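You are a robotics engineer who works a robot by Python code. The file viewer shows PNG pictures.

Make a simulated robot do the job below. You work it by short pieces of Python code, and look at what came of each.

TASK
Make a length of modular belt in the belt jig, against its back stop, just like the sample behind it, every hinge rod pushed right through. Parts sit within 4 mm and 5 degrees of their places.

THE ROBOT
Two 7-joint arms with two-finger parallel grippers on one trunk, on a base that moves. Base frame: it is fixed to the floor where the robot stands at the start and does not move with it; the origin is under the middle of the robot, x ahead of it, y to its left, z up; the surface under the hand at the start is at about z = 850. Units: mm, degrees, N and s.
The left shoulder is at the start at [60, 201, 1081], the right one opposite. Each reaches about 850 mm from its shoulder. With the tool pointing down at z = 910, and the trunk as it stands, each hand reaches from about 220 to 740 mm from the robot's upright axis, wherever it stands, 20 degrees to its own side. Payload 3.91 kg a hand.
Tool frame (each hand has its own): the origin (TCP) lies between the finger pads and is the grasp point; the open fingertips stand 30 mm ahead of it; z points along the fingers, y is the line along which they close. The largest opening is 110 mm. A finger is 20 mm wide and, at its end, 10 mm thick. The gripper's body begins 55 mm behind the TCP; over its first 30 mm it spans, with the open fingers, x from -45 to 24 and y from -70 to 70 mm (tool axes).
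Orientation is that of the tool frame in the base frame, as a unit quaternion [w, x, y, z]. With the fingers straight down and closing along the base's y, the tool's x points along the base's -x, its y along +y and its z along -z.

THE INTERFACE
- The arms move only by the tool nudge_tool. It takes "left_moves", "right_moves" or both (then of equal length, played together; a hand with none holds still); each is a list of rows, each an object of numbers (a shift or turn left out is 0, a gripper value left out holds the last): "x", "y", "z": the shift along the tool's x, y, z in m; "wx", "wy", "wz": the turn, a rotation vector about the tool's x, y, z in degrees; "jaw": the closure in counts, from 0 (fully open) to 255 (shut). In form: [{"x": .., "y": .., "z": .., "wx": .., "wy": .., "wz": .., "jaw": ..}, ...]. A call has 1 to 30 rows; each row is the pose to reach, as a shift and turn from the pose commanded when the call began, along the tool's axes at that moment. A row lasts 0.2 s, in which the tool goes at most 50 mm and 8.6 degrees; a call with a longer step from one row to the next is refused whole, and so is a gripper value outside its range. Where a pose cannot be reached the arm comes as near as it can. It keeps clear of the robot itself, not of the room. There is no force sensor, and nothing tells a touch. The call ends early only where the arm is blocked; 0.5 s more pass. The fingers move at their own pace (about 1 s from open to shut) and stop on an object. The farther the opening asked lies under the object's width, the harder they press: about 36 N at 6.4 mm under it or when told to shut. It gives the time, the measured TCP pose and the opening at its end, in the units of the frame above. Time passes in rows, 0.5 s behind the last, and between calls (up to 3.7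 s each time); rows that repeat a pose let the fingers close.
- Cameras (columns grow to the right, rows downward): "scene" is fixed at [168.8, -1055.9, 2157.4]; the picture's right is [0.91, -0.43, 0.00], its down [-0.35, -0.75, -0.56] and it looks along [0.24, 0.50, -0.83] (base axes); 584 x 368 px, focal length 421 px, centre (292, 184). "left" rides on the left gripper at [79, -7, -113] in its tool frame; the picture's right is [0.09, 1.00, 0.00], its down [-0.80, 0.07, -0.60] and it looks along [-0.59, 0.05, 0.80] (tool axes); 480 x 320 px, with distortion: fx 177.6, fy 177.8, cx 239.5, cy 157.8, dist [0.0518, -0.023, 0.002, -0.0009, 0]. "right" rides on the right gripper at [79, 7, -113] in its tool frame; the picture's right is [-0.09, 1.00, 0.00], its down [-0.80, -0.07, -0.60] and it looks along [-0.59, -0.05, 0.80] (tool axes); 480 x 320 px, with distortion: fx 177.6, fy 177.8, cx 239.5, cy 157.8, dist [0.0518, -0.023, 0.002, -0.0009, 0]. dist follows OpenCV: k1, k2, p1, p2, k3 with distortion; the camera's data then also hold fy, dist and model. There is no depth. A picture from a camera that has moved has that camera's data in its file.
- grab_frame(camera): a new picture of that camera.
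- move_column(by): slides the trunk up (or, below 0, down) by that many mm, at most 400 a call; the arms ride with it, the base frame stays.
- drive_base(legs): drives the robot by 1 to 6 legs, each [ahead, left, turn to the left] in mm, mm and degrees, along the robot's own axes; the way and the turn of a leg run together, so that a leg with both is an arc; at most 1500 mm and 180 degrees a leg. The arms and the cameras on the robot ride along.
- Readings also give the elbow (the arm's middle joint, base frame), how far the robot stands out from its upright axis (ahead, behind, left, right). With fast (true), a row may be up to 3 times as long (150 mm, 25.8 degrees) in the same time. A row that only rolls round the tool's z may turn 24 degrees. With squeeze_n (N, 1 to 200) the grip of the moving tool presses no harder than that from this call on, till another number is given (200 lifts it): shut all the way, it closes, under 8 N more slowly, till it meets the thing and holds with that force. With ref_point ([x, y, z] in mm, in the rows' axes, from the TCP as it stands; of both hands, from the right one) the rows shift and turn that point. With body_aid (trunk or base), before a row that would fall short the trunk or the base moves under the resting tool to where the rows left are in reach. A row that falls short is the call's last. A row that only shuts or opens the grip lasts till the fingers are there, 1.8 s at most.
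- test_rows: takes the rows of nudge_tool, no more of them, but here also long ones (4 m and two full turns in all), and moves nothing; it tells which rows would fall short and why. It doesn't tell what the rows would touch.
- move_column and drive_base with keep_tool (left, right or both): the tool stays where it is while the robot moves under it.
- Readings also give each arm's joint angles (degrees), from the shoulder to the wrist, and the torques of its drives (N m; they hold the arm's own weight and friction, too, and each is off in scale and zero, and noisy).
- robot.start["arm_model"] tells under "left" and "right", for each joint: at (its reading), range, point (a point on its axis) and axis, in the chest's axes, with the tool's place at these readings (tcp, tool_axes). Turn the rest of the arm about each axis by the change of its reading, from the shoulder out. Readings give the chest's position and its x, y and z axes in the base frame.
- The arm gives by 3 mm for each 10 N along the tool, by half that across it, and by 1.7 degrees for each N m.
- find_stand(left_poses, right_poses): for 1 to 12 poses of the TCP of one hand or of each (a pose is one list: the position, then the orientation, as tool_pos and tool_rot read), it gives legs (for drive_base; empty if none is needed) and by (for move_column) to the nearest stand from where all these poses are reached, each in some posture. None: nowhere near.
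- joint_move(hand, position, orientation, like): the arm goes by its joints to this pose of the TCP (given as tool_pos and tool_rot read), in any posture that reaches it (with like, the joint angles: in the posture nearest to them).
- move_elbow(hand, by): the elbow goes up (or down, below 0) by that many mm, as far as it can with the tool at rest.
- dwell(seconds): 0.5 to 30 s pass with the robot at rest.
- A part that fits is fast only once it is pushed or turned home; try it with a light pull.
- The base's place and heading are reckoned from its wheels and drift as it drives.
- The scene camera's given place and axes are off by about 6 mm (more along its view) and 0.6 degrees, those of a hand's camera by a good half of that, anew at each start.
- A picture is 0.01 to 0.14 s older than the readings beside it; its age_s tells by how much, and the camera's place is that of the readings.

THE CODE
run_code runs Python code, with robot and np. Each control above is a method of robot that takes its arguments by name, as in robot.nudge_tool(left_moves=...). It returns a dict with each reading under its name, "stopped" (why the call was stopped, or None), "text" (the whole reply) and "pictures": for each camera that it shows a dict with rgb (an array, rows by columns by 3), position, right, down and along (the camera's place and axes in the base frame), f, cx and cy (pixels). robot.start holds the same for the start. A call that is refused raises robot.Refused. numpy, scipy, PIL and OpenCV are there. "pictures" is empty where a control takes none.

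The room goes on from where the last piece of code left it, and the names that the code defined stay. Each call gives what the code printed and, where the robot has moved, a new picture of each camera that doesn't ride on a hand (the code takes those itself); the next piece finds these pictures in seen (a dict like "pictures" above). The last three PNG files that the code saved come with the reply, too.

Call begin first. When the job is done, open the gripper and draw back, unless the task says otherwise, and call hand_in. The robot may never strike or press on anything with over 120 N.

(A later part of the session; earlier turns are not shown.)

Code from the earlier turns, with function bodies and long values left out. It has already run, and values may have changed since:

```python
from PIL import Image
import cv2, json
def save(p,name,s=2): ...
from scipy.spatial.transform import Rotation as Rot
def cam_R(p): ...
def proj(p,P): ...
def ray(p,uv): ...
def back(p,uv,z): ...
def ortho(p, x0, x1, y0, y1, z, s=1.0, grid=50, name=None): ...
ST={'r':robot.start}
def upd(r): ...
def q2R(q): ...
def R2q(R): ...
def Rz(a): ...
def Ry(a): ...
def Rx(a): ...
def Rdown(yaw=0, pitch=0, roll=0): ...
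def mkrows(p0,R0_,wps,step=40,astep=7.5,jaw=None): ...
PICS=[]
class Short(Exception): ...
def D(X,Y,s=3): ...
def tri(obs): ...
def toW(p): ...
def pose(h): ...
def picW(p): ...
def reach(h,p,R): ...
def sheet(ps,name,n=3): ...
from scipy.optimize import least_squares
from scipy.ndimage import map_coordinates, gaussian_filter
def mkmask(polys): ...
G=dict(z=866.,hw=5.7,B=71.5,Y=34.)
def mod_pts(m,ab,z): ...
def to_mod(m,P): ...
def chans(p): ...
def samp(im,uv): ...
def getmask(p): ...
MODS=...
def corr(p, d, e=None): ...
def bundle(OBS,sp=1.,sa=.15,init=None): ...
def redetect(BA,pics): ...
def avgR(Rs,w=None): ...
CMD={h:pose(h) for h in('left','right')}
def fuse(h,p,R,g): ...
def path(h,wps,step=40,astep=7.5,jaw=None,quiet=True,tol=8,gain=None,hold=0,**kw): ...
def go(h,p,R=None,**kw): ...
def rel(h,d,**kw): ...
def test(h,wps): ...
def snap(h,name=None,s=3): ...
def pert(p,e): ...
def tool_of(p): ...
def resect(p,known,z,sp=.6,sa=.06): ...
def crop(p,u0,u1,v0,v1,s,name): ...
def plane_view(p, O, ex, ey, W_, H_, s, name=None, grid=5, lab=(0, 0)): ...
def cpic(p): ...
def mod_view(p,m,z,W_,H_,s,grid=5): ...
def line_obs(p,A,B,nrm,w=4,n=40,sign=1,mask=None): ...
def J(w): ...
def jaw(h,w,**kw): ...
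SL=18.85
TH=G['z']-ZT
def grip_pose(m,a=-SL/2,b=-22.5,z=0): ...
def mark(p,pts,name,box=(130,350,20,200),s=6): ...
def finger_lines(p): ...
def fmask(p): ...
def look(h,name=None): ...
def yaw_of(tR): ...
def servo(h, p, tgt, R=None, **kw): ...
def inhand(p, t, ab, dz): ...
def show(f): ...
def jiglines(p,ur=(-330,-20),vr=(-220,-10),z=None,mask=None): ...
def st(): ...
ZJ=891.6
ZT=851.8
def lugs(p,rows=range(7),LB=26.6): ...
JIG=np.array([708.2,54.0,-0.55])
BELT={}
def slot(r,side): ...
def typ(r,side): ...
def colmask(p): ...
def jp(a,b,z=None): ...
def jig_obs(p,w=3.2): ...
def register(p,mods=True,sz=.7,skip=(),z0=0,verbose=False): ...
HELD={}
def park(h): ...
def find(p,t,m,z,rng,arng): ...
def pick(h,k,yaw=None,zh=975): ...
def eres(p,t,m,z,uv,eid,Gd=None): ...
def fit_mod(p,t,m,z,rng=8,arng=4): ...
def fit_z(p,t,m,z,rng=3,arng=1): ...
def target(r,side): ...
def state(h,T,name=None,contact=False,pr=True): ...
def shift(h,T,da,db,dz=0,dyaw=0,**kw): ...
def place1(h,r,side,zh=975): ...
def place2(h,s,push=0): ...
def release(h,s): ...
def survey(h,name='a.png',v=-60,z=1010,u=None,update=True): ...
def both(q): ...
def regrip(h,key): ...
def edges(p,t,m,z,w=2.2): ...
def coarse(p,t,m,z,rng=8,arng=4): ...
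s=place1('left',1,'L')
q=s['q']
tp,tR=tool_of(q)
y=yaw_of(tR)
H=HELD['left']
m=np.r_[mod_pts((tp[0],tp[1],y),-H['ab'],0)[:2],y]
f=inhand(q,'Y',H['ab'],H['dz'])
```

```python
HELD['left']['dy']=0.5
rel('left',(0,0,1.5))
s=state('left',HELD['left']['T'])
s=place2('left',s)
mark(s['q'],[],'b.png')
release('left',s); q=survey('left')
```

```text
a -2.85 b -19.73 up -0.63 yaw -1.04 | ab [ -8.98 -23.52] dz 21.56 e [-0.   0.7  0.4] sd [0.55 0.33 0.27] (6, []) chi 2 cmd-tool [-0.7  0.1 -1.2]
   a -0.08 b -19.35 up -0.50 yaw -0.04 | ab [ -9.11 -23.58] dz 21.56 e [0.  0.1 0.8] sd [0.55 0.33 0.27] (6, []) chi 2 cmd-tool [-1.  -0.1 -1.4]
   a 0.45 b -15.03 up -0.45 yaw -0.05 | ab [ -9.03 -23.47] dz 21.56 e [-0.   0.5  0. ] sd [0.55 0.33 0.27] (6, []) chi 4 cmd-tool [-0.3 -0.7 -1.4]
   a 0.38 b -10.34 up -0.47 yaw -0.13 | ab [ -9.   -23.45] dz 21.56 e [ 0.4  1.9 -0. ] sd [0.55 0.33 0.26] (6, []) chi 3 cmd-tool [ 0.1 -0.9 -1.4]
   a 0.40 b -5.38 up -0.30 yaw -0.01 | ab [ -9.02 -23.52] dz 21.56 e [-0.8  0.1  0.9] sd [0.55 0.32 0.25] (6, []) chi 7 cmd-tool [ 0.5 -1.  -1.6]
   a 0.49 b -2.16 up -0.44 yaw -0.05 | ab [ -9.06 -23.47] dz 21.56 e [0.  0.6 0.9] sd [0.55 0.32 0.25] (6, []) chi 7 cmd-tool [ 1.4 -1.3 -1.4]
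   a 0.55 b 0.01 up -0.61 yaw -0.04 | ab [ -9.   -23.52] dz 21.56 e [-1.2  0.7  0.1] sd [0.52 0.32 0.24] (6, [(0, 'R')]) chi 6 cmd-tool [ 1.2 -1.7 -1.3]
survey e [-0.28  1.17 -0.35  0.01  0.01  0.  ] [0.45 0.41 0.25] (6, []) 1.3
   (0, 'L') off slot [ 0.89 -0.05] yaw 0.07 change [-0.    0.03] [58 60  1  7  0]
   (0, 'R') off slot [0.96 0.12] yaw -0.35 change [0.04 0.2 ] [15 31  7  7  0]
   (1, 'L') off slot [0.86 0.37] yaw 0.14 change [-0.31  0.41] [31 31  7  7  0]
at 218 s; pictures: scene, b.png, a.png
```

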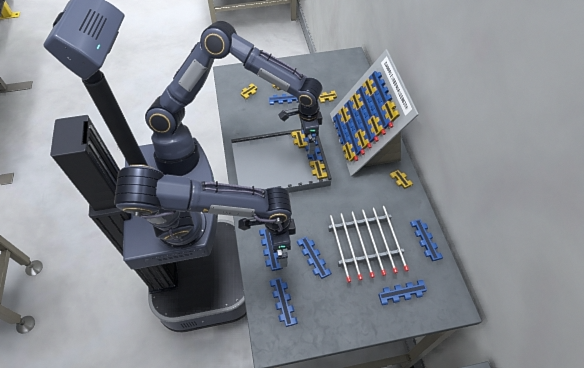

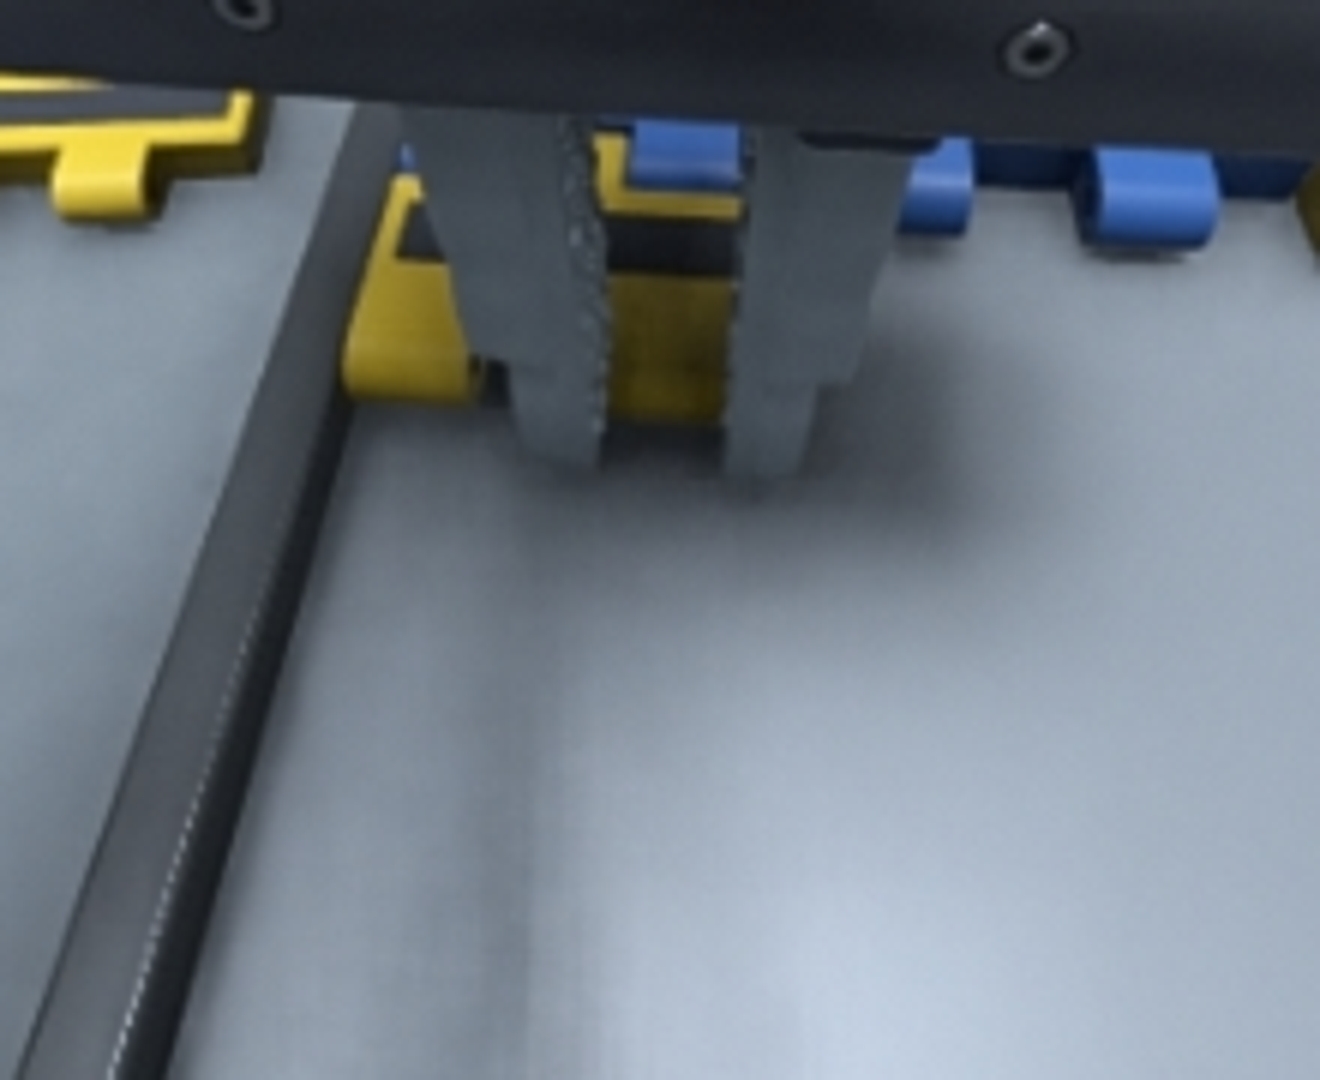

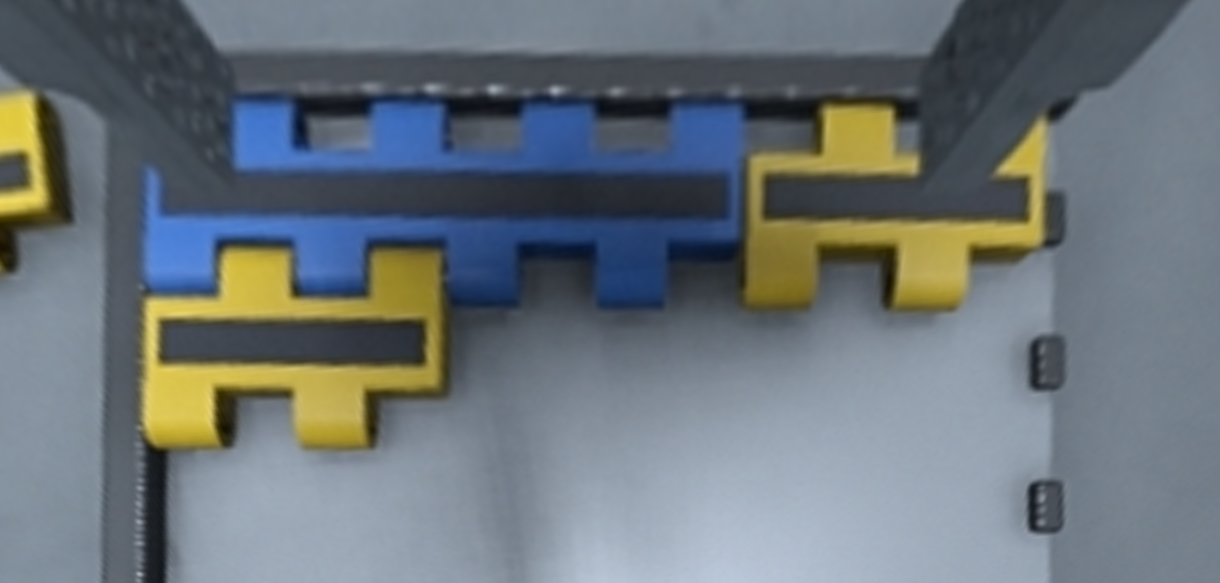

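```python
def do(h,k,r,side,yaw=None):
    pick(h,k,yaw)
    if k[0]=='Y': HELD[h]['dy']*=.45
    s=place1(h,r,side)
    rel(h,(0,0,np.clip(s['tp'][2]-CMD[h][0][2]-1.2+0,0,1.2)*0+.6))
    s=state(h,HELD[h]['T'])
    s=place2(h,s)
    release(h,s); return survey(h)
park('left')
q=do('right','B5',1,'R')
```

```text
B5 seen [ 593.5 -447.8   14.5] [46 69  7  7  0] moved [ 1.  -0.5  0. ]
  at grip [ -9.8 -22.4] 884.2 -0.34
  held w 16.7 ab [-10.17 -22.91] [-10.03 -22.89] dy -0.22 dz 19.92 [28 33  7  7  0]
target (1, 'R') [0.64 0.08]
   a 2.52 b -31.66 up 16.52 yaw 0.38 | ab [ -9.97 -22.87] dz 19.98 e [-0.9  0.9 -1.1] sd [0.3  0.34 0.18] (10, []) chi 6 cmd-tool [ 2.  -1.1  0.7]
   a 0.47 b -28.12 up 16.66 yaw -0.11 | ab [ -9.92 -22.88] dz 20.09 e [-0.5  0.6 -1.4] sd [0.25 0.33 0.19] (9, [(1, 'L')]) chi 8 cmd-tool [ 1.2 -0.7  0.4]
   a 0.28 b -28.67 up 2.67 yaw -0.11 | ab [ -9.9  -22.86] dz 20.05 e [-0.7 -0.6 -1.1] sd [0.24 0.34 0.19] (8, [(1, 'L')]) chi 8 cmd-tool [ 0.8 -0.   0.3]
   a 1.16 b -28.98 up -0.26 yaw -0.19 | ab [-10.07 -22.86] dz 19.89 e [ 0.2  0.4 -0.4] sd [0.24 0.34 0.19] (8, [(1, 'L')]) chi 7 cmd-tool [ 1.2 -0.4 -0.9]
   a 1.75 b -28.79 up -0.21 yaw -0.22 | ab [-10.02 -22.87] dz 19.93 e [-0.7  0.9 -0.7] sd [0.24 0.34 0.19] (8, [(1, 'L')]) chi 11 cmd-tool [ 1.  -1.  -0.4]
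   a 2.09 b -28.70 up -0.20 yaw -0.21 | ab [-10.03 -22.87] dz 19.90 e [-0.6  1.2 -0.7] sd [0.24 0.34 0.19] (8, [(1, 'L')]) chi 9 cmd-tool [ 0.9 -2.9 -0.4]
   a 0.66 b -29.16 up -0.20 yaw 0.24 | ab [-10.1  -22.86] dz 19.86 e [ 0.   1.2 -0.2] sd [0.24 0.34 0.19] (8, [(1, 'L')]) chi 6 cmd-tool [ 1.3 -3.1 -0.3]
   a -1.12 b -24.25 up -0.28 yaw 0.27 | ab [-10.08 -22.89] dz 19.91 e [-0.3  0.  -0.4] sd [0.23 0.33 0.18] (9, [(1, 'L')]) chi 7 cmd-tool [ 1.6 -1.7 -0.3]
   a -0.87 b -24.07 up -0.15 yaw 0.24 | ab [-10.06 -22.85] dz 19.81 e [-0.6  0.3 -0.8] sd [0.23 0.33 0.18] (9, [(1, 'L')]) chi 10 cmd-tool [ 1.4 -0.9 -0.3]
   a -0.18 b -23.84 up -0.27 yaw -0.24 | ab [-10.05 -22.84] dz 19.93 e [-0.6  1.  -0.6] sd [0.23 0.31 0.18] (9, [(1, 'L')]) chi 6 cmd-tool [ 1.2 -1.  -0.3]
   a 0.44 b -19.23 up -0.07 yaw -0.20 | ab [ -9.89 -22.79] dz 19.89 e [-0.3  0.9 -0.3] sd [0.24 0.32 0.18] (8, [(1, 'L')]) chi 8 cmd-tool [ 1.3 -1.6 -0.5]
   a 0.15 b -14.29 up -0.11 yaw -0.25 | ab [ -9.93 -22.81] dz 19.85 e [-0.1  0.  -0.8] sd [0.24 0.31 0.17] (8, [(1, 'L')]) chi 5 cmd-tool [ 1.4 -1.5 -0.4]
   a -0.38 b -10.13 up -0.09 yaw -0.19 | ab [ -9.91 -22.81] dz 19.85 e [-0.4  1.2 -1.5] sd [0.25 0.31 0.19] (7, [(1, 'L')]) chi 7 cmd-tool [ 1.6 -1.1 -0.4]
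   a 0.33 b -5.06 up -0.19 yaw -0.16 | ab [ -9.94 -22.83] dz 19.87 e [-1.1  1.7 -1.4] sd [0.25 0.31 0.18] (7, [(1, 'L')]) chi 6 cmd-tool [ 1.6 -1.6 -0.3]
   a 0.03 b -2.14 up -0.18 yaw -0.13 | ab [ -9.98 -22.83] dz 19.87 e [-1.7  0.6 -0.6] sd [0.24 0.31 0.18] (7, [(1, 'L')]) chi 4 cmd-tool [ 2.6 -1.4 -0.3]
   a 0.24 b -0.42 up -0.16 yaw -0.11 | ab [ -9.9  -22.82] dz 19.90 e [-2.   0.5 -0.5] sd [0.24 0.31 0.18] (7, [(1, 'L')]) chi 4 cmd-tool [ 2.8 -1.7 -0.4]
   a 0.51 b 0.38 up -0.07 yaw 0.09 | ab [ -9.87 -22.75] dz 19.78 e [-1.1  0.6 -0.6] sd [0.24 0.3  0.18] (8, [(1, 'L')]) chi 4 cmd-tool [ 2.2 -2.  -0.4]
survey e [-1.68 -0.7  -0.93 -0.    0.02 -0.03] [0.5  0.42 0.25] (5, []) 2.4
   (0, 'L') off slot [ 0.8 -0.2] yaw 0.02 change [-0.08 -0.15] [54 69  7  6  0]
   (0, 'R') off slot [ 0.94 -0.06] yaw -0.23 change [-0.   -0.07] [17 31  7  7  0]
   (1, 'L') off slot [0.79 0.21] yaw 0.2 change [-0.22  0.04] [31 31  7  7  0]
   (1, 'R') off slot [-0.55  0.41] yaw 0.08 change [-1.7  -0.05] [69 69  7  7  0]
at 245 s; pictures: scene, held.png, a.png
```

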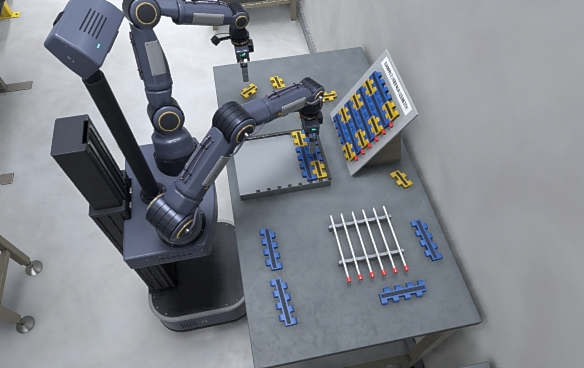

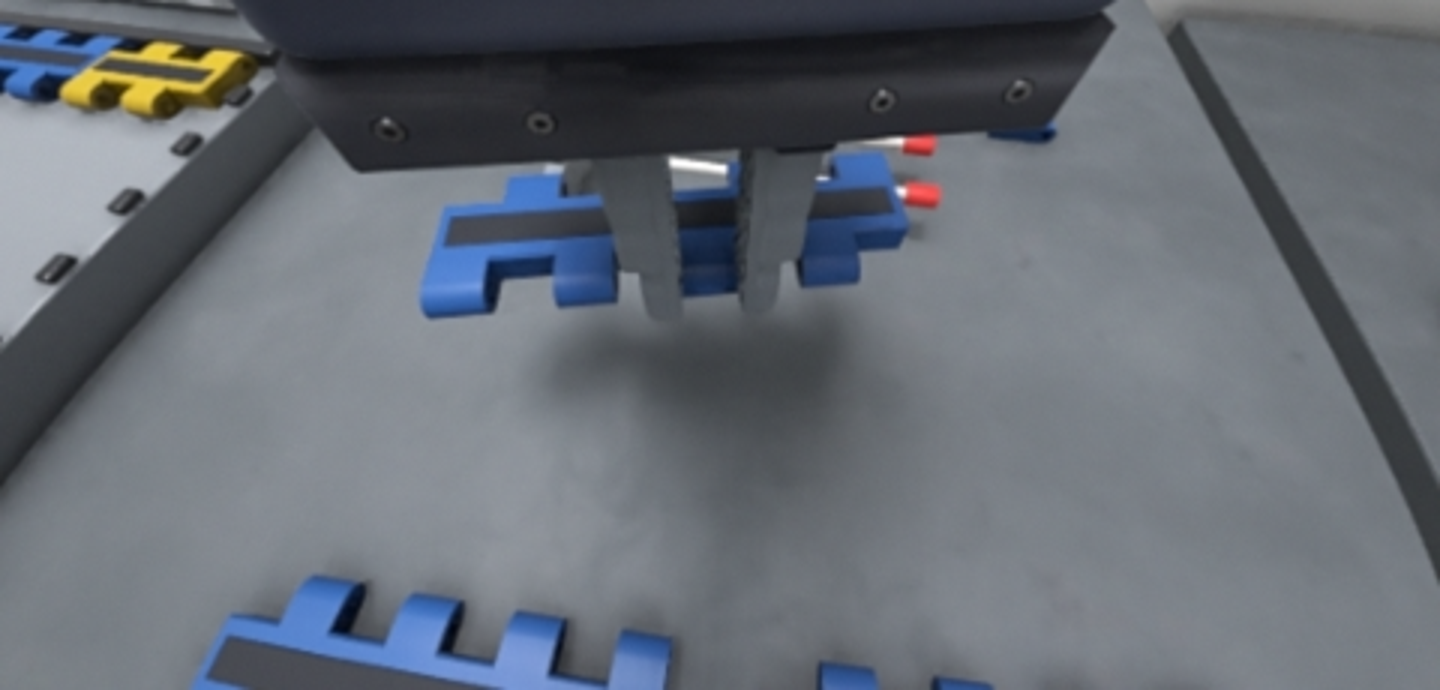

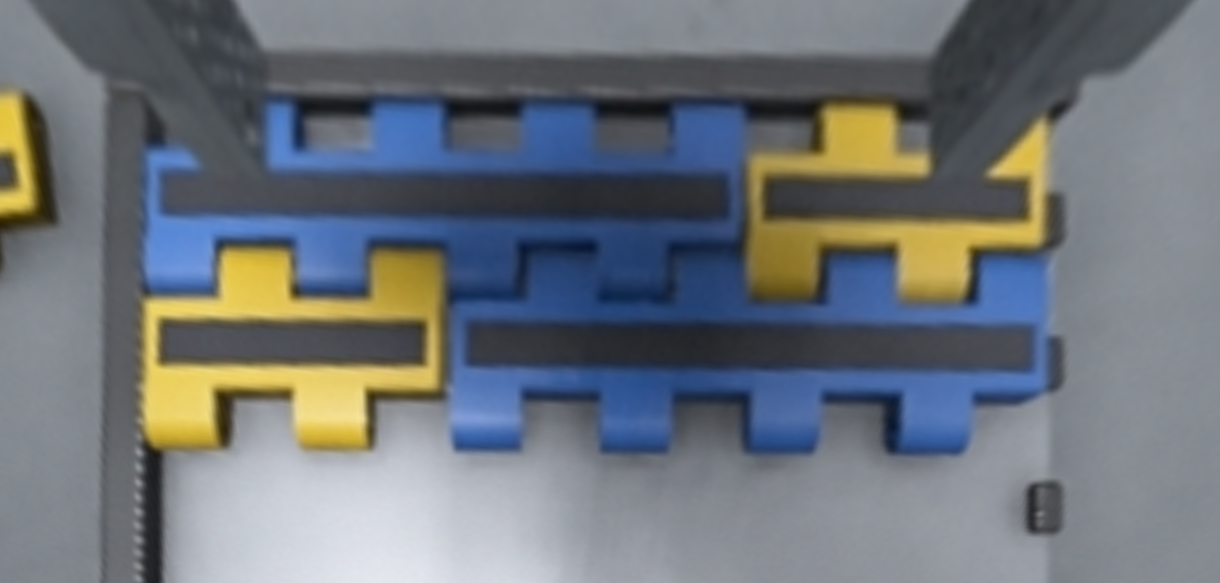

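```python
RP=[]
for pp,RR in [([660,-300,1010],Rdown(0,0)),([750,-430,985],Rdown(0,10)),([790,-430,1000],Rdown(0,25)),([640,-430,960],Rdown(0,25)),([720,-440,990],Rdown(70,10)),([700,-400,990],Rdown(-60,10))]:
    ok,t=reach('right',pp,RR)
    if not ok: print('skip',pp,t); continue
    go('right',pp,RR); RP.append(look('right'))
sheet(RP,'a.png',2)
im=Image.open('a.png'); im.resize((int(im.width*1.6),int(im.height*1.6)),Image.BICUBIC).save('a.png')
```

```text
at 258 s; pictures: scene, a.png
```

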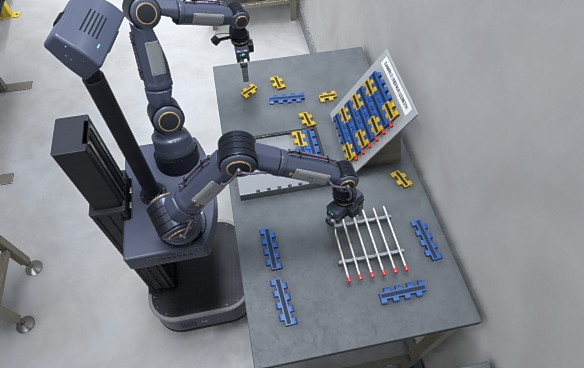

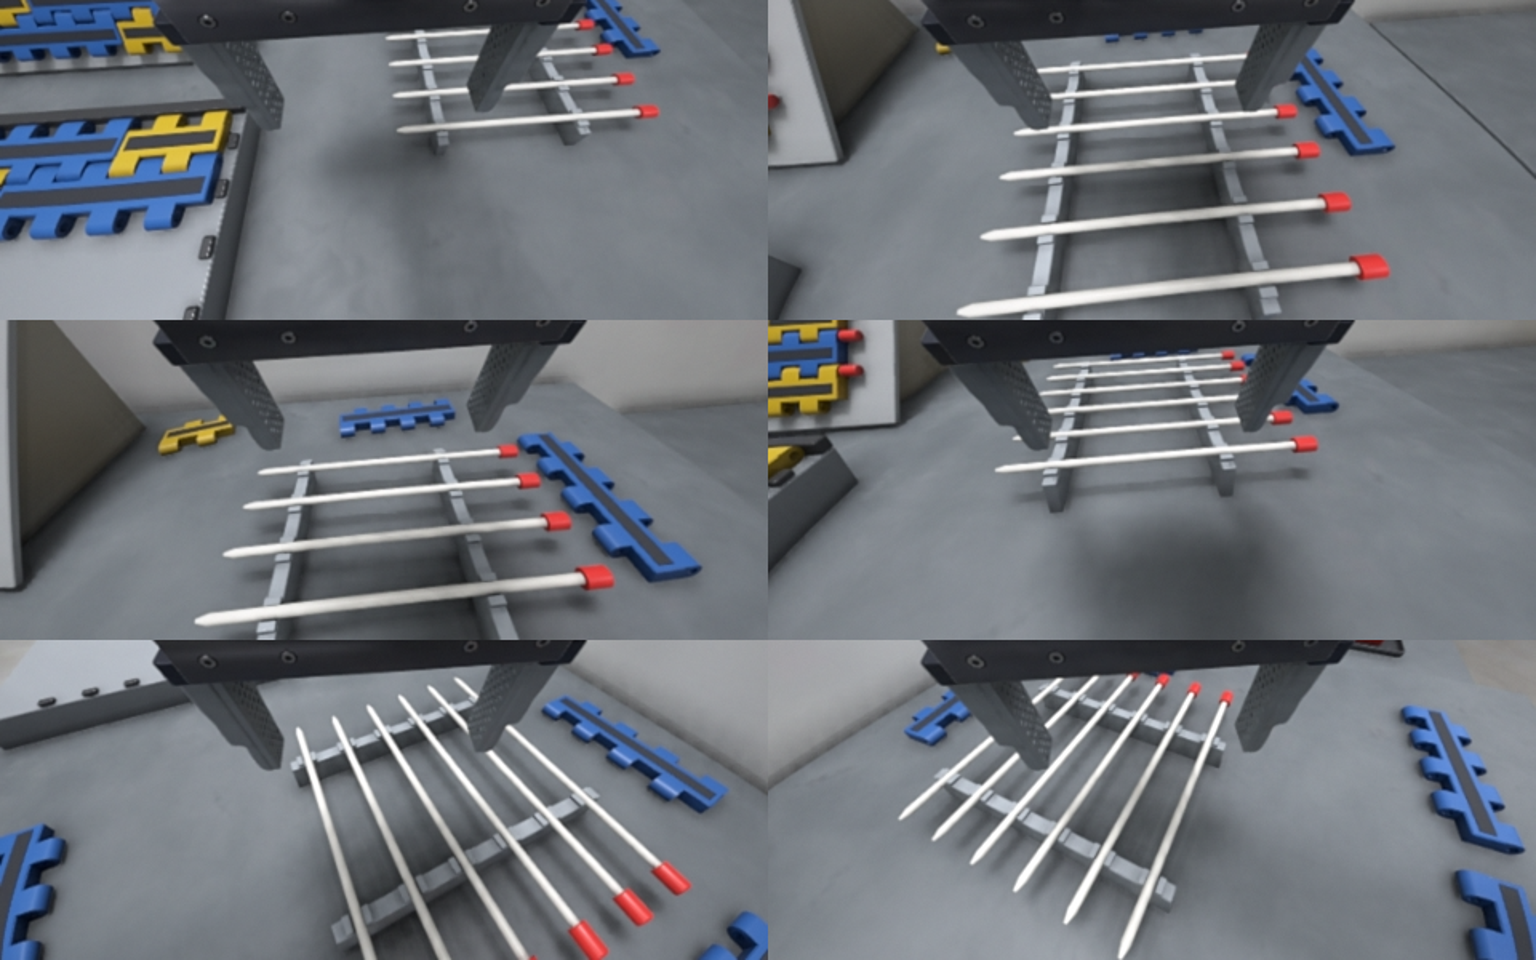

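```python
def SH(i,X,Y): return (RP[i],np.array([479.5-(X/1.6-480*(i%2)),199.5-(Y/1.6-200*(i//2))]))
print('tip0',tri([SH(0,397,130),SH(1,957,311),SH(3,995,470),SH(4,298,728),SH(5,1122,958)]))
print('head0',tri([SH(0,647,111),SH(1,1370,267),SH(3,1304,444),SH(5,1226,697)]))
print('tip1',tri([SH(0,393,96),SH(1,981,237),SH(4,333,717),SH(5,1066,922)]))
print('tip5',tri([SH(2,258,472),SH(4,456,679),SH(5,900,819)]))
print('head5',tri([SH(2,509,451),SH(4,672,878)]))
print('bar L near top',tri([SH(0,439,146),SH(3,1053,483),SH(4,296,768),SH(5,1169,893)]))
a=ortho(RP[1],670,740,-580,-290,882,5,grid=10); b=plane_view(RP[3],(680,-435,875),(0,-1,0),(0,0,1),290,60,5,grid=10,lab=(435,875))
Image.fromarray(np.vstack([a,b])).save('a.png')
```

```text
tip0 (array([ 682.1, -319. ,  884.6]), [[-0.8, 0.1], [-0.5, -2.1], [1.0, -0.1], [-0.3, 0.2], [1.7, -0.6]])
head0 (array([ 680.4, -552.4,  884.6]), [[-0.3, 0.2], [-1.2, -0.6], [0.4, 0.1], [0.3, -0.4]])
tip1 (array([ 718.4, -319.2,  884.6]), [[-0.6, 0.3], [-0.1, -1.3], [-0.3, 0.3], [0.9, -1.2]])
tip5 (array([ 870.3, -321.1,  884. ]), [[-0.6, -0.7], [0.1, 0.3], [0.9, 0.2]])
head5 (array([ 865.1, -553. ,  887.8]), [[-0.1, -0.2], [-0.2, 0.2]])
bar L near top (array([ 669.5, -359. ,  875.3]), [[-2.5, 1.7], [2.8, -2.5], [-0.4, 0.0], [0.4, -1.2]])
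at 258 s; pictures: a.png
```

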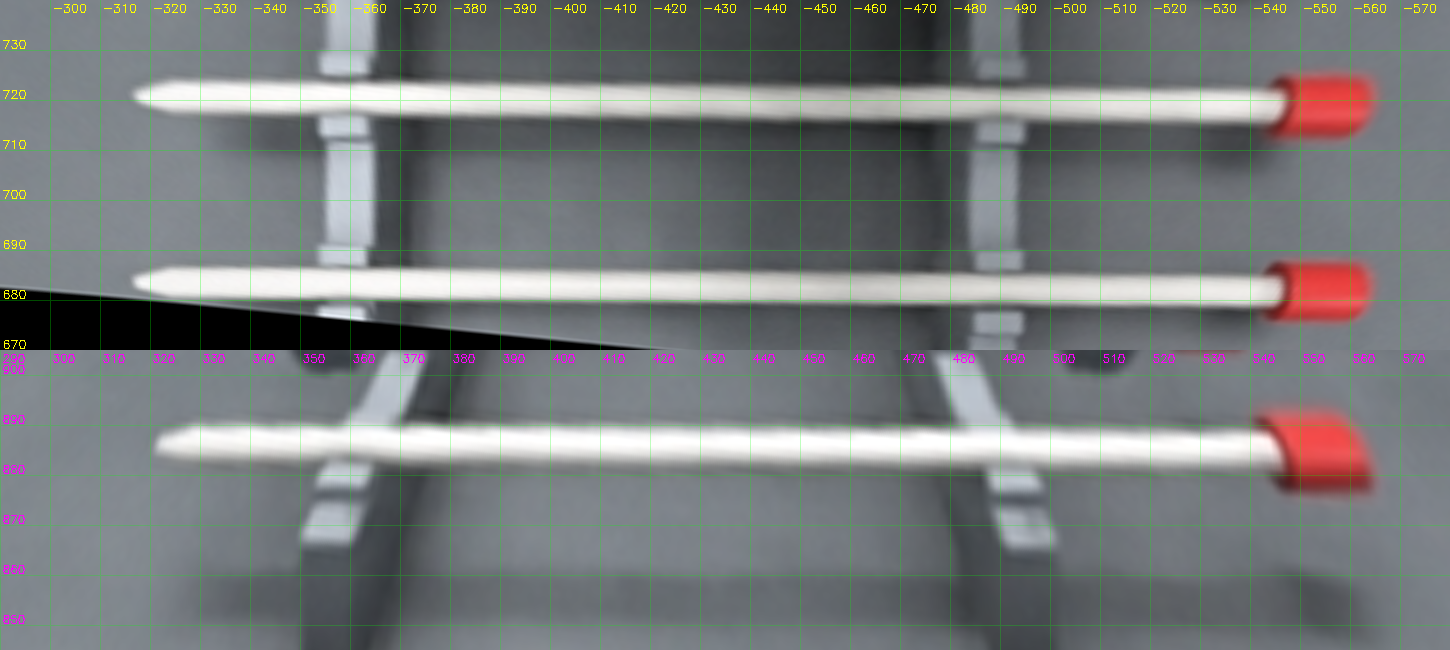

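```python
def white(p):
    if 'wh' not in p['ch']: p['ch']['wh']=p['rgb'].astype(np.float32).min(2)
    return p['ch']['wh']
def rod_obs(p,A,B,n=30,w=8,mask=None):
    # centre points (image) of a white rod expected between A and B
    A=np.asarray(A,float);B=np.asarray(B,float); d=(B-A)/np.linalg.norm(B-A); mk=(getmask(p) if mask is None else mask).astype(np.float32); Wh=white(p)
    out=[]; ts=np.arange(-w,w+.01,.1)
    for s_ in np.linspace(0,1,n):
        P=A+(B-A)*s_; nr=np.cross(d,P-p['position']); nr/=np.linalg.norm(nr)
        uv=proj(p,P+ts[:,None]*nr)
        if (samp(mk,uv)<.99).any() or uv[:,0].min()<2 or uv[:,0].max()>477 or uv[:,1].min()<2: continue
        pr=map_coordinates(Wh,[uv[:,1],uv[:,0]],order=3,mode='nearest'); g=np.gradient(gaussian_filter(pr,3,mode='nearest'))
        i0=g.argmax(); i1=g.argmin()
        if not(4.3<ts[i1]-ts[i0]<7.8) or g[i0]<1.2 or -g[i1]<1.2 or i0<3 or i1>len(ts)-4: continue
        def cen(g,i):
            sl=slice(max(0,i-12),i+13); gw=np.clip(g[sl]-.6*g[i],0,None); return (gw*ts[sl]).sum()/gw.sum()
        t0,t1=cen(g,i0),cen(-g,i1)
        out.append(np.r_[proj(p,P+nr*(t0+t1)/2),t1-t0])
    return np.array(out).reshape(-1,3)
def head_px(p,P,rad=22):
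    f=p['rgb'].astype(np.float32); red=((f[...,0]-np.maximum(f[...,1],f[...,2]))>45).astype(np.uint8)
    n,lab,stt,cen=cv2.connectedComponentsWithStats(red); uv=proj(p,P)
    c=[(np.linalg.norm(cen[i]-uv),i) for i in range(1,n) if stt[i,4]>15]
    if not c or min(c)[0]>rad: return None
    return cen[min(c)[1]], lab==min(c)[1]
ZR=884.6
def rod_u(i,v): return 681.3+37.6*i+(v+435)*np.tan(np.radians(.5))
def rack_fit(p,i,u0=None):
    du=0 if u0 is None else u0
    o=rod_obs(p,(rod_u(i,-330)+du,-330,ZR),(rod_u(i,-540)+du,-540,ZR),n=70,w=10)
    P=back(p,o[:,:2],ZR); ok=(abs(P[:,1]+359)>9)&(abs(P[:,1]+488)>9); P=P[ok]
    k=np.polyfit(P[:,1]+465,P[:,0],1); r=P[:,0]-np.polyval(k,P[:,1]+465); P=P[abs(r)<.6]; k=np.polyfit(P[:,1]+465,P[:,0],1)
    hp=head_px(p,(rod_u(i,-552),-552,ZR)); hv=None if hp is None else back(p,hp[0],ZR)[1]
    return dict(u=k[1],yaw=-np.degrees(k[0]),n=len(P),vr=(P[:,1].min().round(),P[:,1].max().round()),hv=hv,wd=np.median(o[:,2]))
print(reach('right',[681,-465,975],Rdown(89.5)))
go('right',[681,-465,975],Rdown(89.5),jaw=J(60))
p=look('right','a.png'); print(rack_fit(p,0),tool_of(p)[0])
```

```text
(True, 'every row is in reach')
{'u': np.float64(679.8844434495796), 'yaw': np.float64(-0.3704912874240452), 'n': 51, 'vr': (np.float64(-540.0), np.float64(-370.0)), 'hv': np.float64(-552.5439438584589), 'wd': np.float64(5.682246717321726)} [ 681.45788559 -464.00095133  972.47820473]
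at 262 s; pictures: scene, a.png
```

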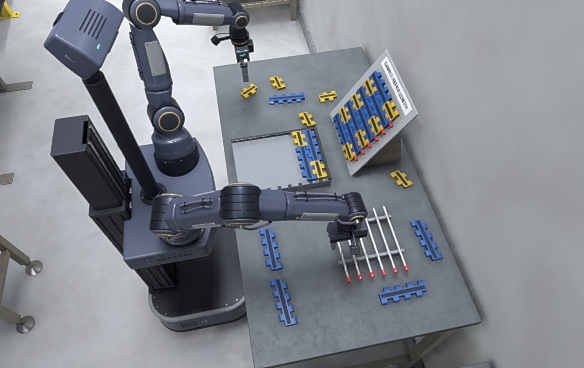

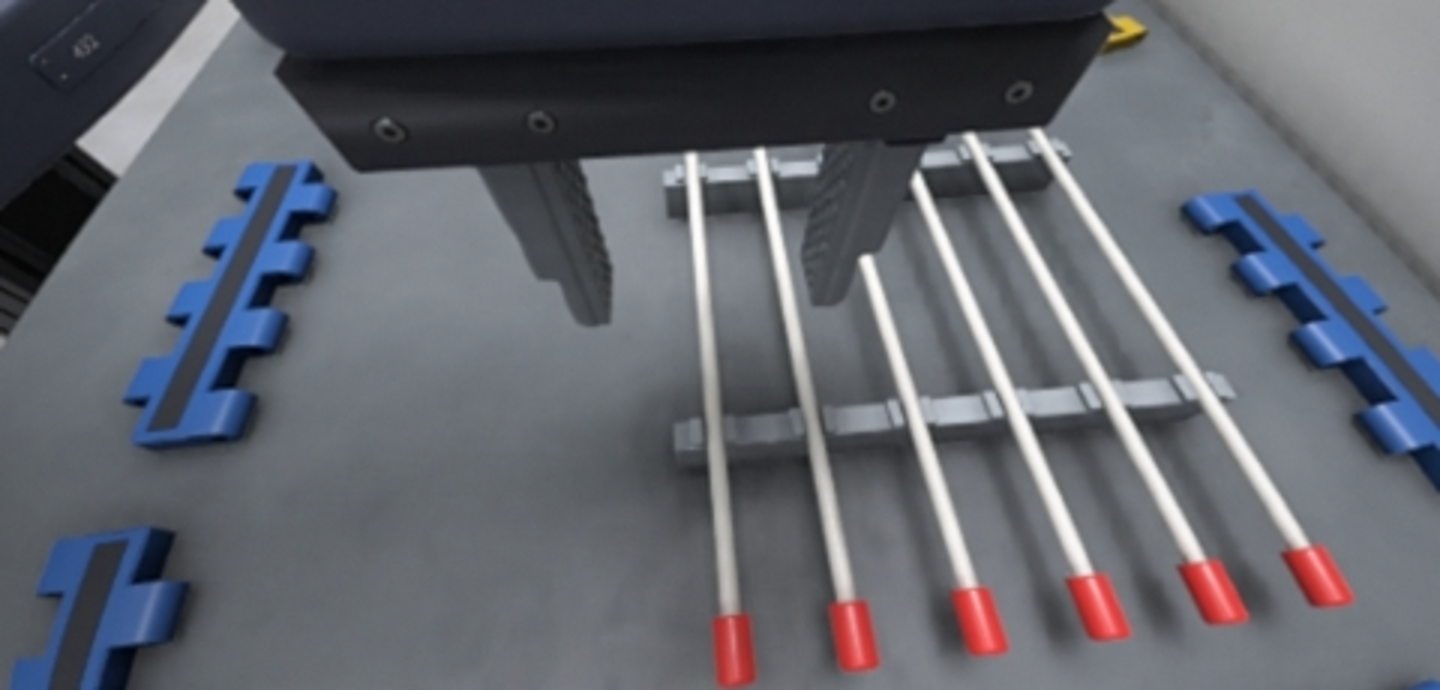

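```python
VG=-462.
def rod_pick(i,roll=0,dn=24.):
    h='right'; R=Rdown(89.55,0,roll); ax=R[:,2]
    def tcp(u,back_=0): return np.array([u,VG,ZR])-ax*(dn+back_)-R[:,1]*.5
    c=CMD[h][0]
    path(h,[([c[0],c[1],max(c[2],965)],CMD[h][1]),(tcp(rod_u(i,VG),60),R)],jaw=J(22))
    p=look(h); f=rack_fit(p,i); print('rack',{k:np.round(v,2) for k,v in f.items()})
    R=Rdown(90+f['yaw'],0,roll)
    servo(h,p,tcp(f['u'],18),R,step=20)
    p=look(h); f=rack_fit(p,i); servo(h,p,tcp(f['u']),R,step=10)
    for it in range(4):
        p=look(h); f=rack_fit(p,i); tp,tR=tool_of(p); d=tcp(f['u'])-tp
        print('  off',d.round(2),'yaw',round(90+f['yaw']-yaw_of(tR),2),f['n'])
        if abs(d@R[:,1])<.6 and abs(d@ax)<1.2: break
        if np.abs(d).max()>5: raise Short('rod off')
        rel(h,d*.8)
    w=jaw(h,0,squeeze_n=20); print('width',w)
    if not 3<w<6.6: raise Short('no rod')
    p=look(h)
    rel(h,-ax*8+[0,0,4],step=6); rel(h,(0,0,28),step=14)
    return look(h,'a.png')
p=rod_pick(0); print(p['w'],tool_of(p)[0])
```

```text
rack {'u': np.float64(680.47), 'yaw': np.float64(-0.6), 'n': np.int64(25), 'vr': array([-540., -449.]), 'hv': np.float64(-551.29), 'wd': np.float64(5.72)}
  off [-0.31 -1.32 -0.5 ] yaw -0.28 21
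width 4.9
4.9 [ 680.51677181 -459.39990943  949.19155802]
at 268 s; pictures: scene, a.png
```

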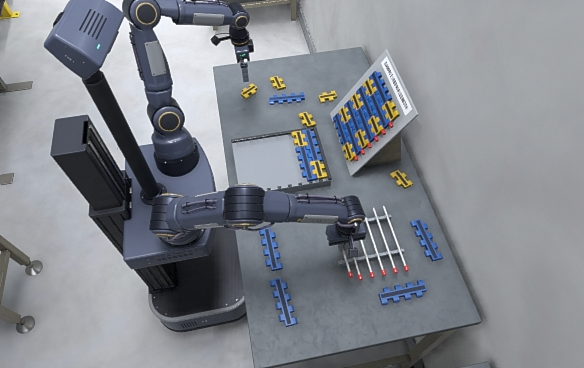

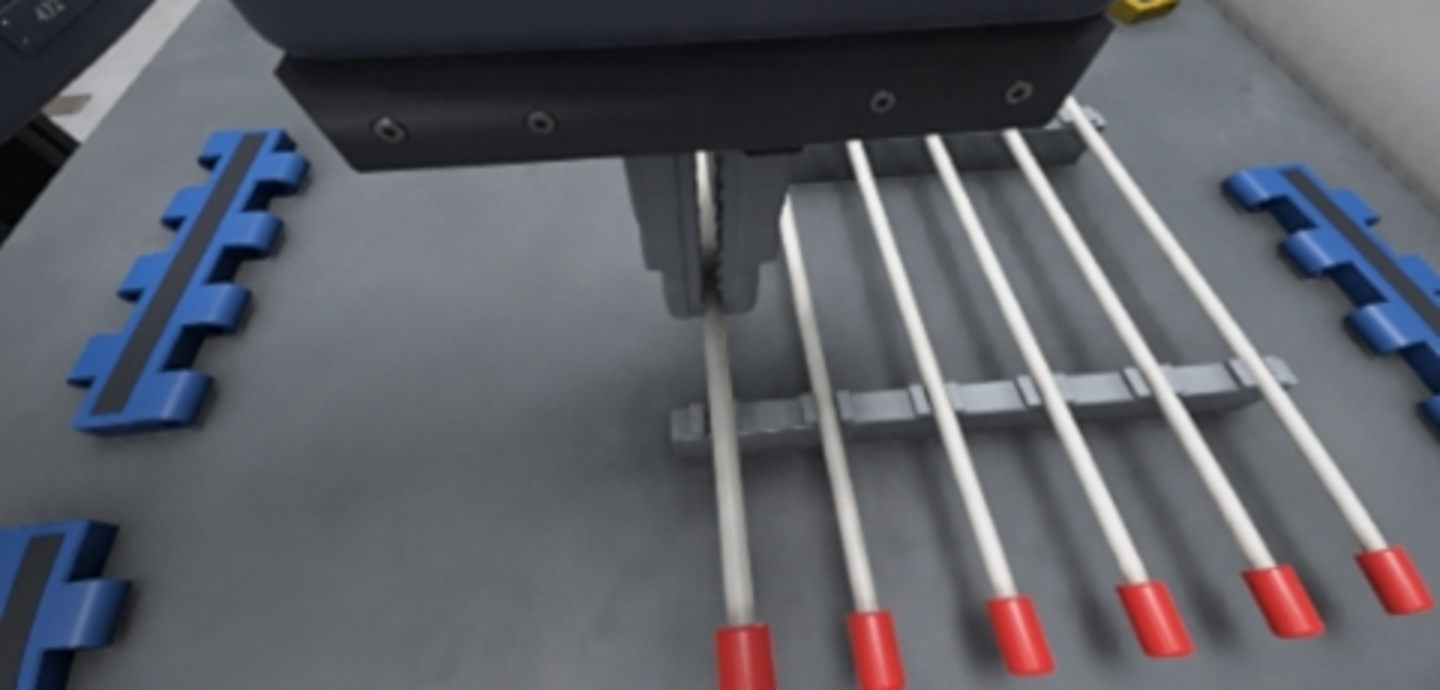

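```python
ZH=ZJ+6.3
def hinge(r):
    # entrance point and direction of hinge r (between rows r and r+1), from the laid modules
    pts=[]
    for key,b in(((r,'R'),-SL),((r+1,'R'),SL)):
        m=BELT[key]; hl=G[typ(*key)]+3.5
        pts.append(to_mod(JIG,mod_pts(m,np.array([-hl,b]),0)))
    pts=np.array(pts); print('hinge ends',pts.round(2).tolist())
    return pts[1,0],pts[:,1].mean()
def rod_ready(r,out=15,dn=24.):
    aE,bH=hinge(r); LT=VG*-1-319   # tip ahead of the TCP
    R=Rdown(90+JIG[2]); P=jp(aE-out-LT,bH,ZH+dn)-R[:,1]*.5
    c=CMD['right'][0]
    path('right',[([P[0],P[1],max(c[2],P[2]+25)],R),(P,R)],step=20)
    return aE,bH
def rod_measure(r,aE,bH,views=None,a0=-15,a1=-110,names=True):
    u=jp(aE,bH)[0]; obs=[]; ims=[]
    for pp,RR in (views or [([u+60,-135,985],Rdown(0,0)),([max(u-50,400),-140,965],Rdown(0,25))]):
        c=CMD['left'][0]
        go('left',pp,RR,jaw=0); q=register(look('left'),sz=1.)
        o=rod_obs(q,jp(aE+a0-9,bH,ZH),jp(aE+a1,bH,ZH),n=40,w=8); obs.append((q,o)); print('  view',q['e'].round(1),q['nobs'],round(q['chi']),len(o))
    return obs
def rod_solve(obs,aE,bH):
    def fun(x):
        A=jp(aE,bH+x[0],ZH+x[1]); B=jp(aE-100,bH+x[0]+x[2],ZH+x[1]+x[3]); d=(B-A)/np.linalg.norm(B-A); rs=[]
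        for q,o in obs:
            ry=ray(q,o[:,:2]); n=np.cross(ry,d); n/=np.linalg.norm(n,axis=1,keepdims=True); rs.append(n@(A-q['position']))
        return np.concatenate(rs+[x*.003])
    s=least_squares(fun,np.zeros(4),loss='soft_l1',f_scale=.2)
    print('rod at entrance: db %.2f dz %.2f ; 100 mm back it is further by db %.2f dz %.2f ; rms %.2f'%(*s.x,np.sqrt(np.mean(s.fun**2))))
    return s.x
aE,bH=rod_ready(0)
obs=rod_measure(0,aE,bH); x=rod_solve(obs,aE,bH)
sheet([o[0] for o in obs],'a.png',1); im=Image.open('a.png'); im.resize((im.width*3,im.height*3),Image.BICUBIC).save('a.png')
```

```text
hinge ends [[-225.3, -45.01], [-227.02, -44.33]]
  view [-1.5  1.  -0.4  0.   0.   0.1] (1, [(0, 'L'), (0, 'R'), (1, 'L'), (1, 'R')]) 9 40
  view [0.1 1.4 0.2 0.  0.  0.1] (7, [(0, 'L'), (0, 'R'), (1, 'L'), (1, 'R')]) 21 16
rod at entrance: db 0.09 dz -0.66 ; 100 mm back it is further by db -0.11 dz -0.54 ; rms 0.04
at 276 s; pictures: scene, a.png
```

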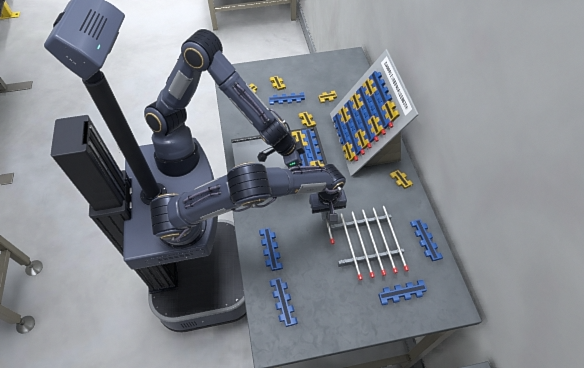

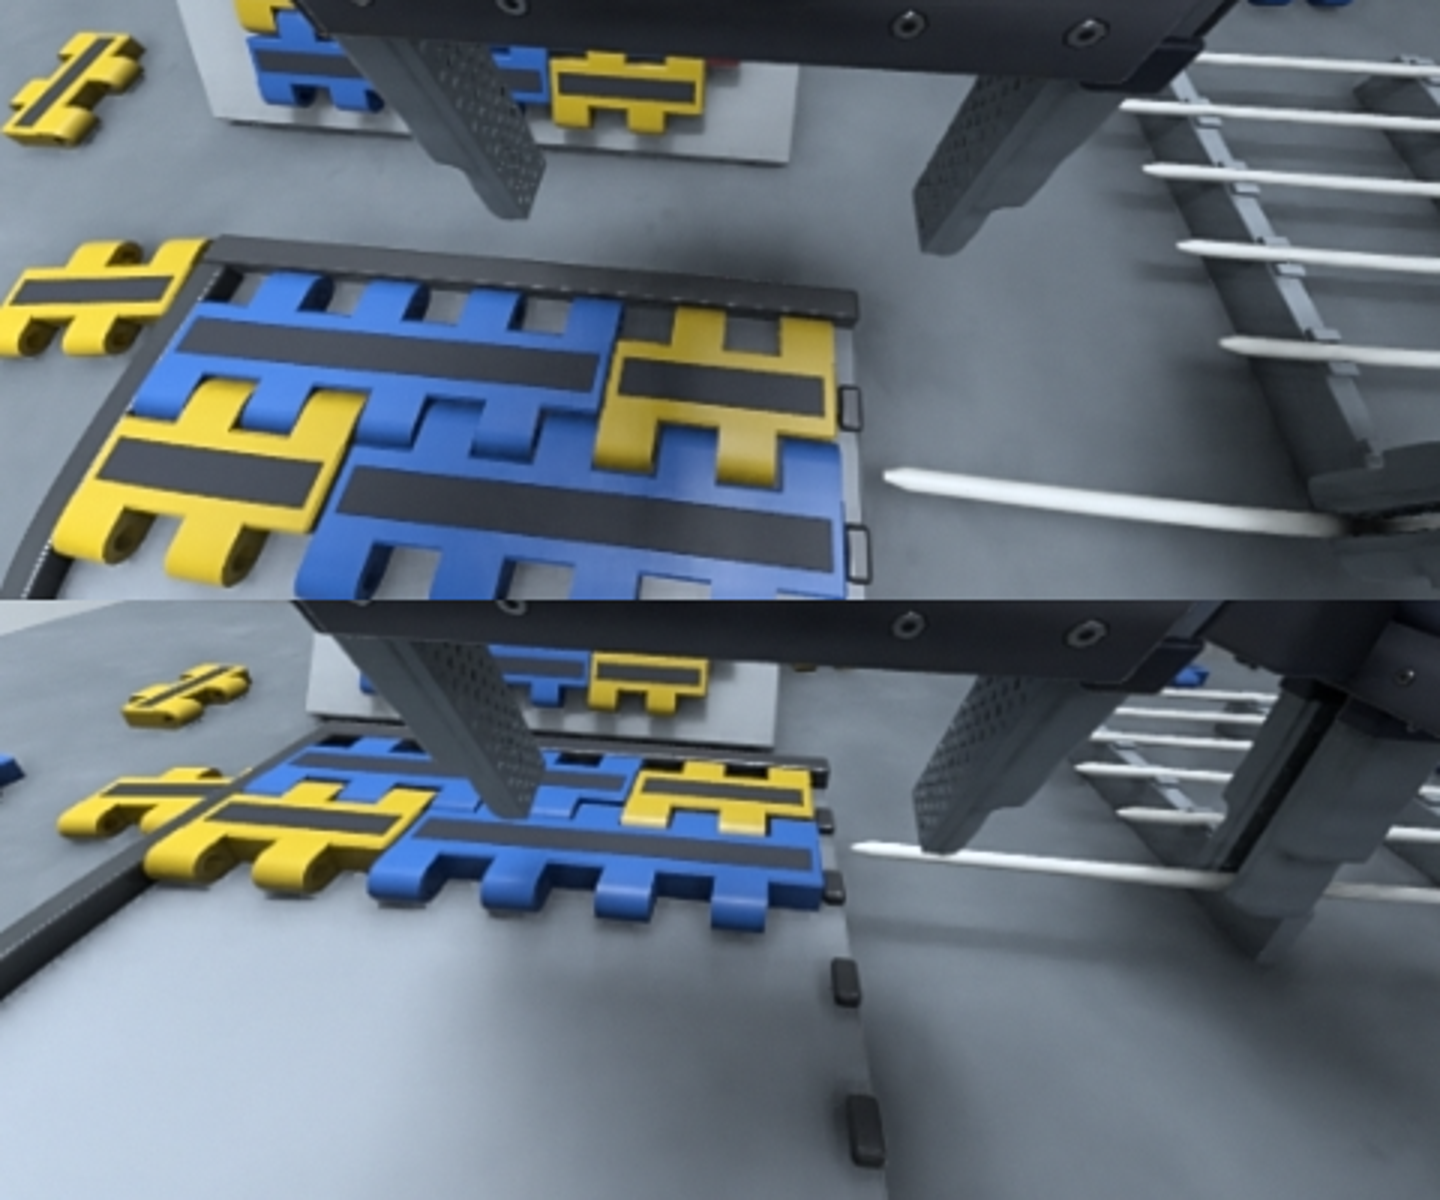

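```python
def rod_correct(x,back_=157):
    ex=mod_pts((0,0,JIG[2]),np.array([0,1.]),0); ea=mod_pts((0,0,JIG[2]),np.array([1.,0]),0); ez=np.array([0,0,1.])
    cur=-ea*100+ex*x[2]+ez*x[3]; cur/=np.linalg.norm(cur); rv=np.cross(cur,-ea)
    d=-(ex*(x[0]+x[2]*back_/100)+ez*(x[1]+x[3]*back_/100))
    Rc=Rot.from_rotvec(rv).as_matrix(); c,cR=CMD['right']; piv=c+cR[:,2]*24
    go('right',piv+d+Rc@(c-piv),Rc@cR,gain=0)
EA=mod_pts((0,0,JIG[2]),np.array([1.,0]),0)
def headrow(p):
    f=p['rgb'].astype(np.float32); red=(f[...,0]-np.maximum(f[...,1],f[...,2])); tp,tR=tool_of(p)
    xs=np.arange(12,92,.25); uv=proj(p,tp+np.outer(xs,tR[:,0])+tR[:,2]*21+tR[:,1]*.5); pr=samp(red,uv)
    return xs[np.argmax(pr>50)] if (pr>50).any() else None
def feed(dist,step=6,lagmax=3.5,slipmax=2.5,chk=True,verbose=True):
    h='right'; p=look(h); h0=headrow(p) if chk else None
    lag0=(CMD[h][0]-pose(h)[0])@EA; done=0; log=[]
    while done<dist-1e-6:
        d=min(step,dist-done); rel(h,EA*d); done+=d
        lag=(CMD[h][0]-pose(h)[0])@EA-lag0; sl=0
        if chk and h0 is not None:
            h1=headrow(look(h)); sl=99 if h1 is None else h1-h0
        log.append((round(done),round(float(lag),1),round(float(sl),1)))
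        if lag>lagmax or abs(sl)>slipmax:
            rel(h,-EA*max(lag-1,0)); print(log); raise Short('rod resists')
    if verbose: print(log)
def belt_check(name='a.png',h='left'):
    q=register(look(h),mods=True,sz=1.)
    for k,m in sorted(BELT.items()):
        f=fit_z(q,typ(*k),m,ZJ+TH,3,1)
        if f is None or max(f['n'][2:4])<3 or min(f['n'][:2])<12: continue
        print('  ',k,'change',to_mod(m,f['m']).round(2),round(f['m'][2]-m[2],2))
    im=Image.fromarray(q['rgb']).crop((0,0,480,200)).rotate(180); im.resize((1440,600),Image.BICUBIC).save(name); return q
rod_correct(x)
obs=rod_measure(0,aE,bH,views=[([610,-150,965],Rdown(0,20)),([715,-135,985],Rdown(0,0))]); x=rod_solve(obs,aE,bH)
go('left',[700,-45,1000],Rdown(0,0))
feed(30,step=5)
q=belt_check()
```

```text
view [ 0.9  1.9 -0.3  0.  -0.1  0. ] (7, [(0, 'L'), (0, 'R'), (1, 'L'), (1, 'R')]) 24 18
  view [-0.7  1.5 -0.9 -0.   0.  -0.1] (1, [(0, 'L'), (0, 'R'), (1, 'L'), (1, 'R')]) 10 40
rod at entrance: db 0.77 dz -0.35 ; 100 mm back it is further by db -0.18 dz -0.16 ; rms 0.05
[(5, 1.7, 0.0), (10, 2.0, 0.0), (15, 0.8, 0.0), (20, 3.5, 0.0)]
Traceback (most recent call last):
  File "code54", line 35, in <module>
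    feed(30,step=5)
    ~~~~^^^^^^^^^^^
  File "code54", line 23, in feed
    rel(h,-EA*max(lag-1,0)); print(log); raise Short('rod resists')
                                         ^^^^^^^^^^^^^^^^^^^^^^^^^^
Short: rod resists
at 282 s; pictures: scene
```

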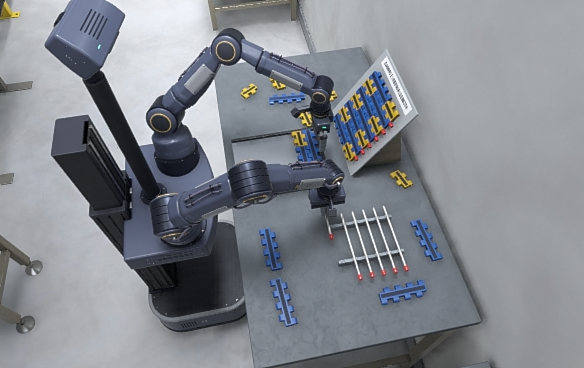

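```python
q=belt_check()
ortho(q,620,700,-260,-120,ZH,9,grid=10,name='b.png');
print((CMD['right'][0]-pose('right')[0]).round(1),ST['r']['right_joint torques'])
```

```text
(0, 'L') change [-0.07 -0.07] 0.09
   (0, 'R') change [-0.07  0.02] 0.3
   (1, 'L') change [-0.09  0.04] -0.01
   (1, 'R') change [0.21 0.01] -0.0
[-1.5  1.   0.9] [-7.7, -15.91, 3.69, -3.66, -0.18, -0.01, 0.1]
at 282 s; pictures: a.png, b.png
```

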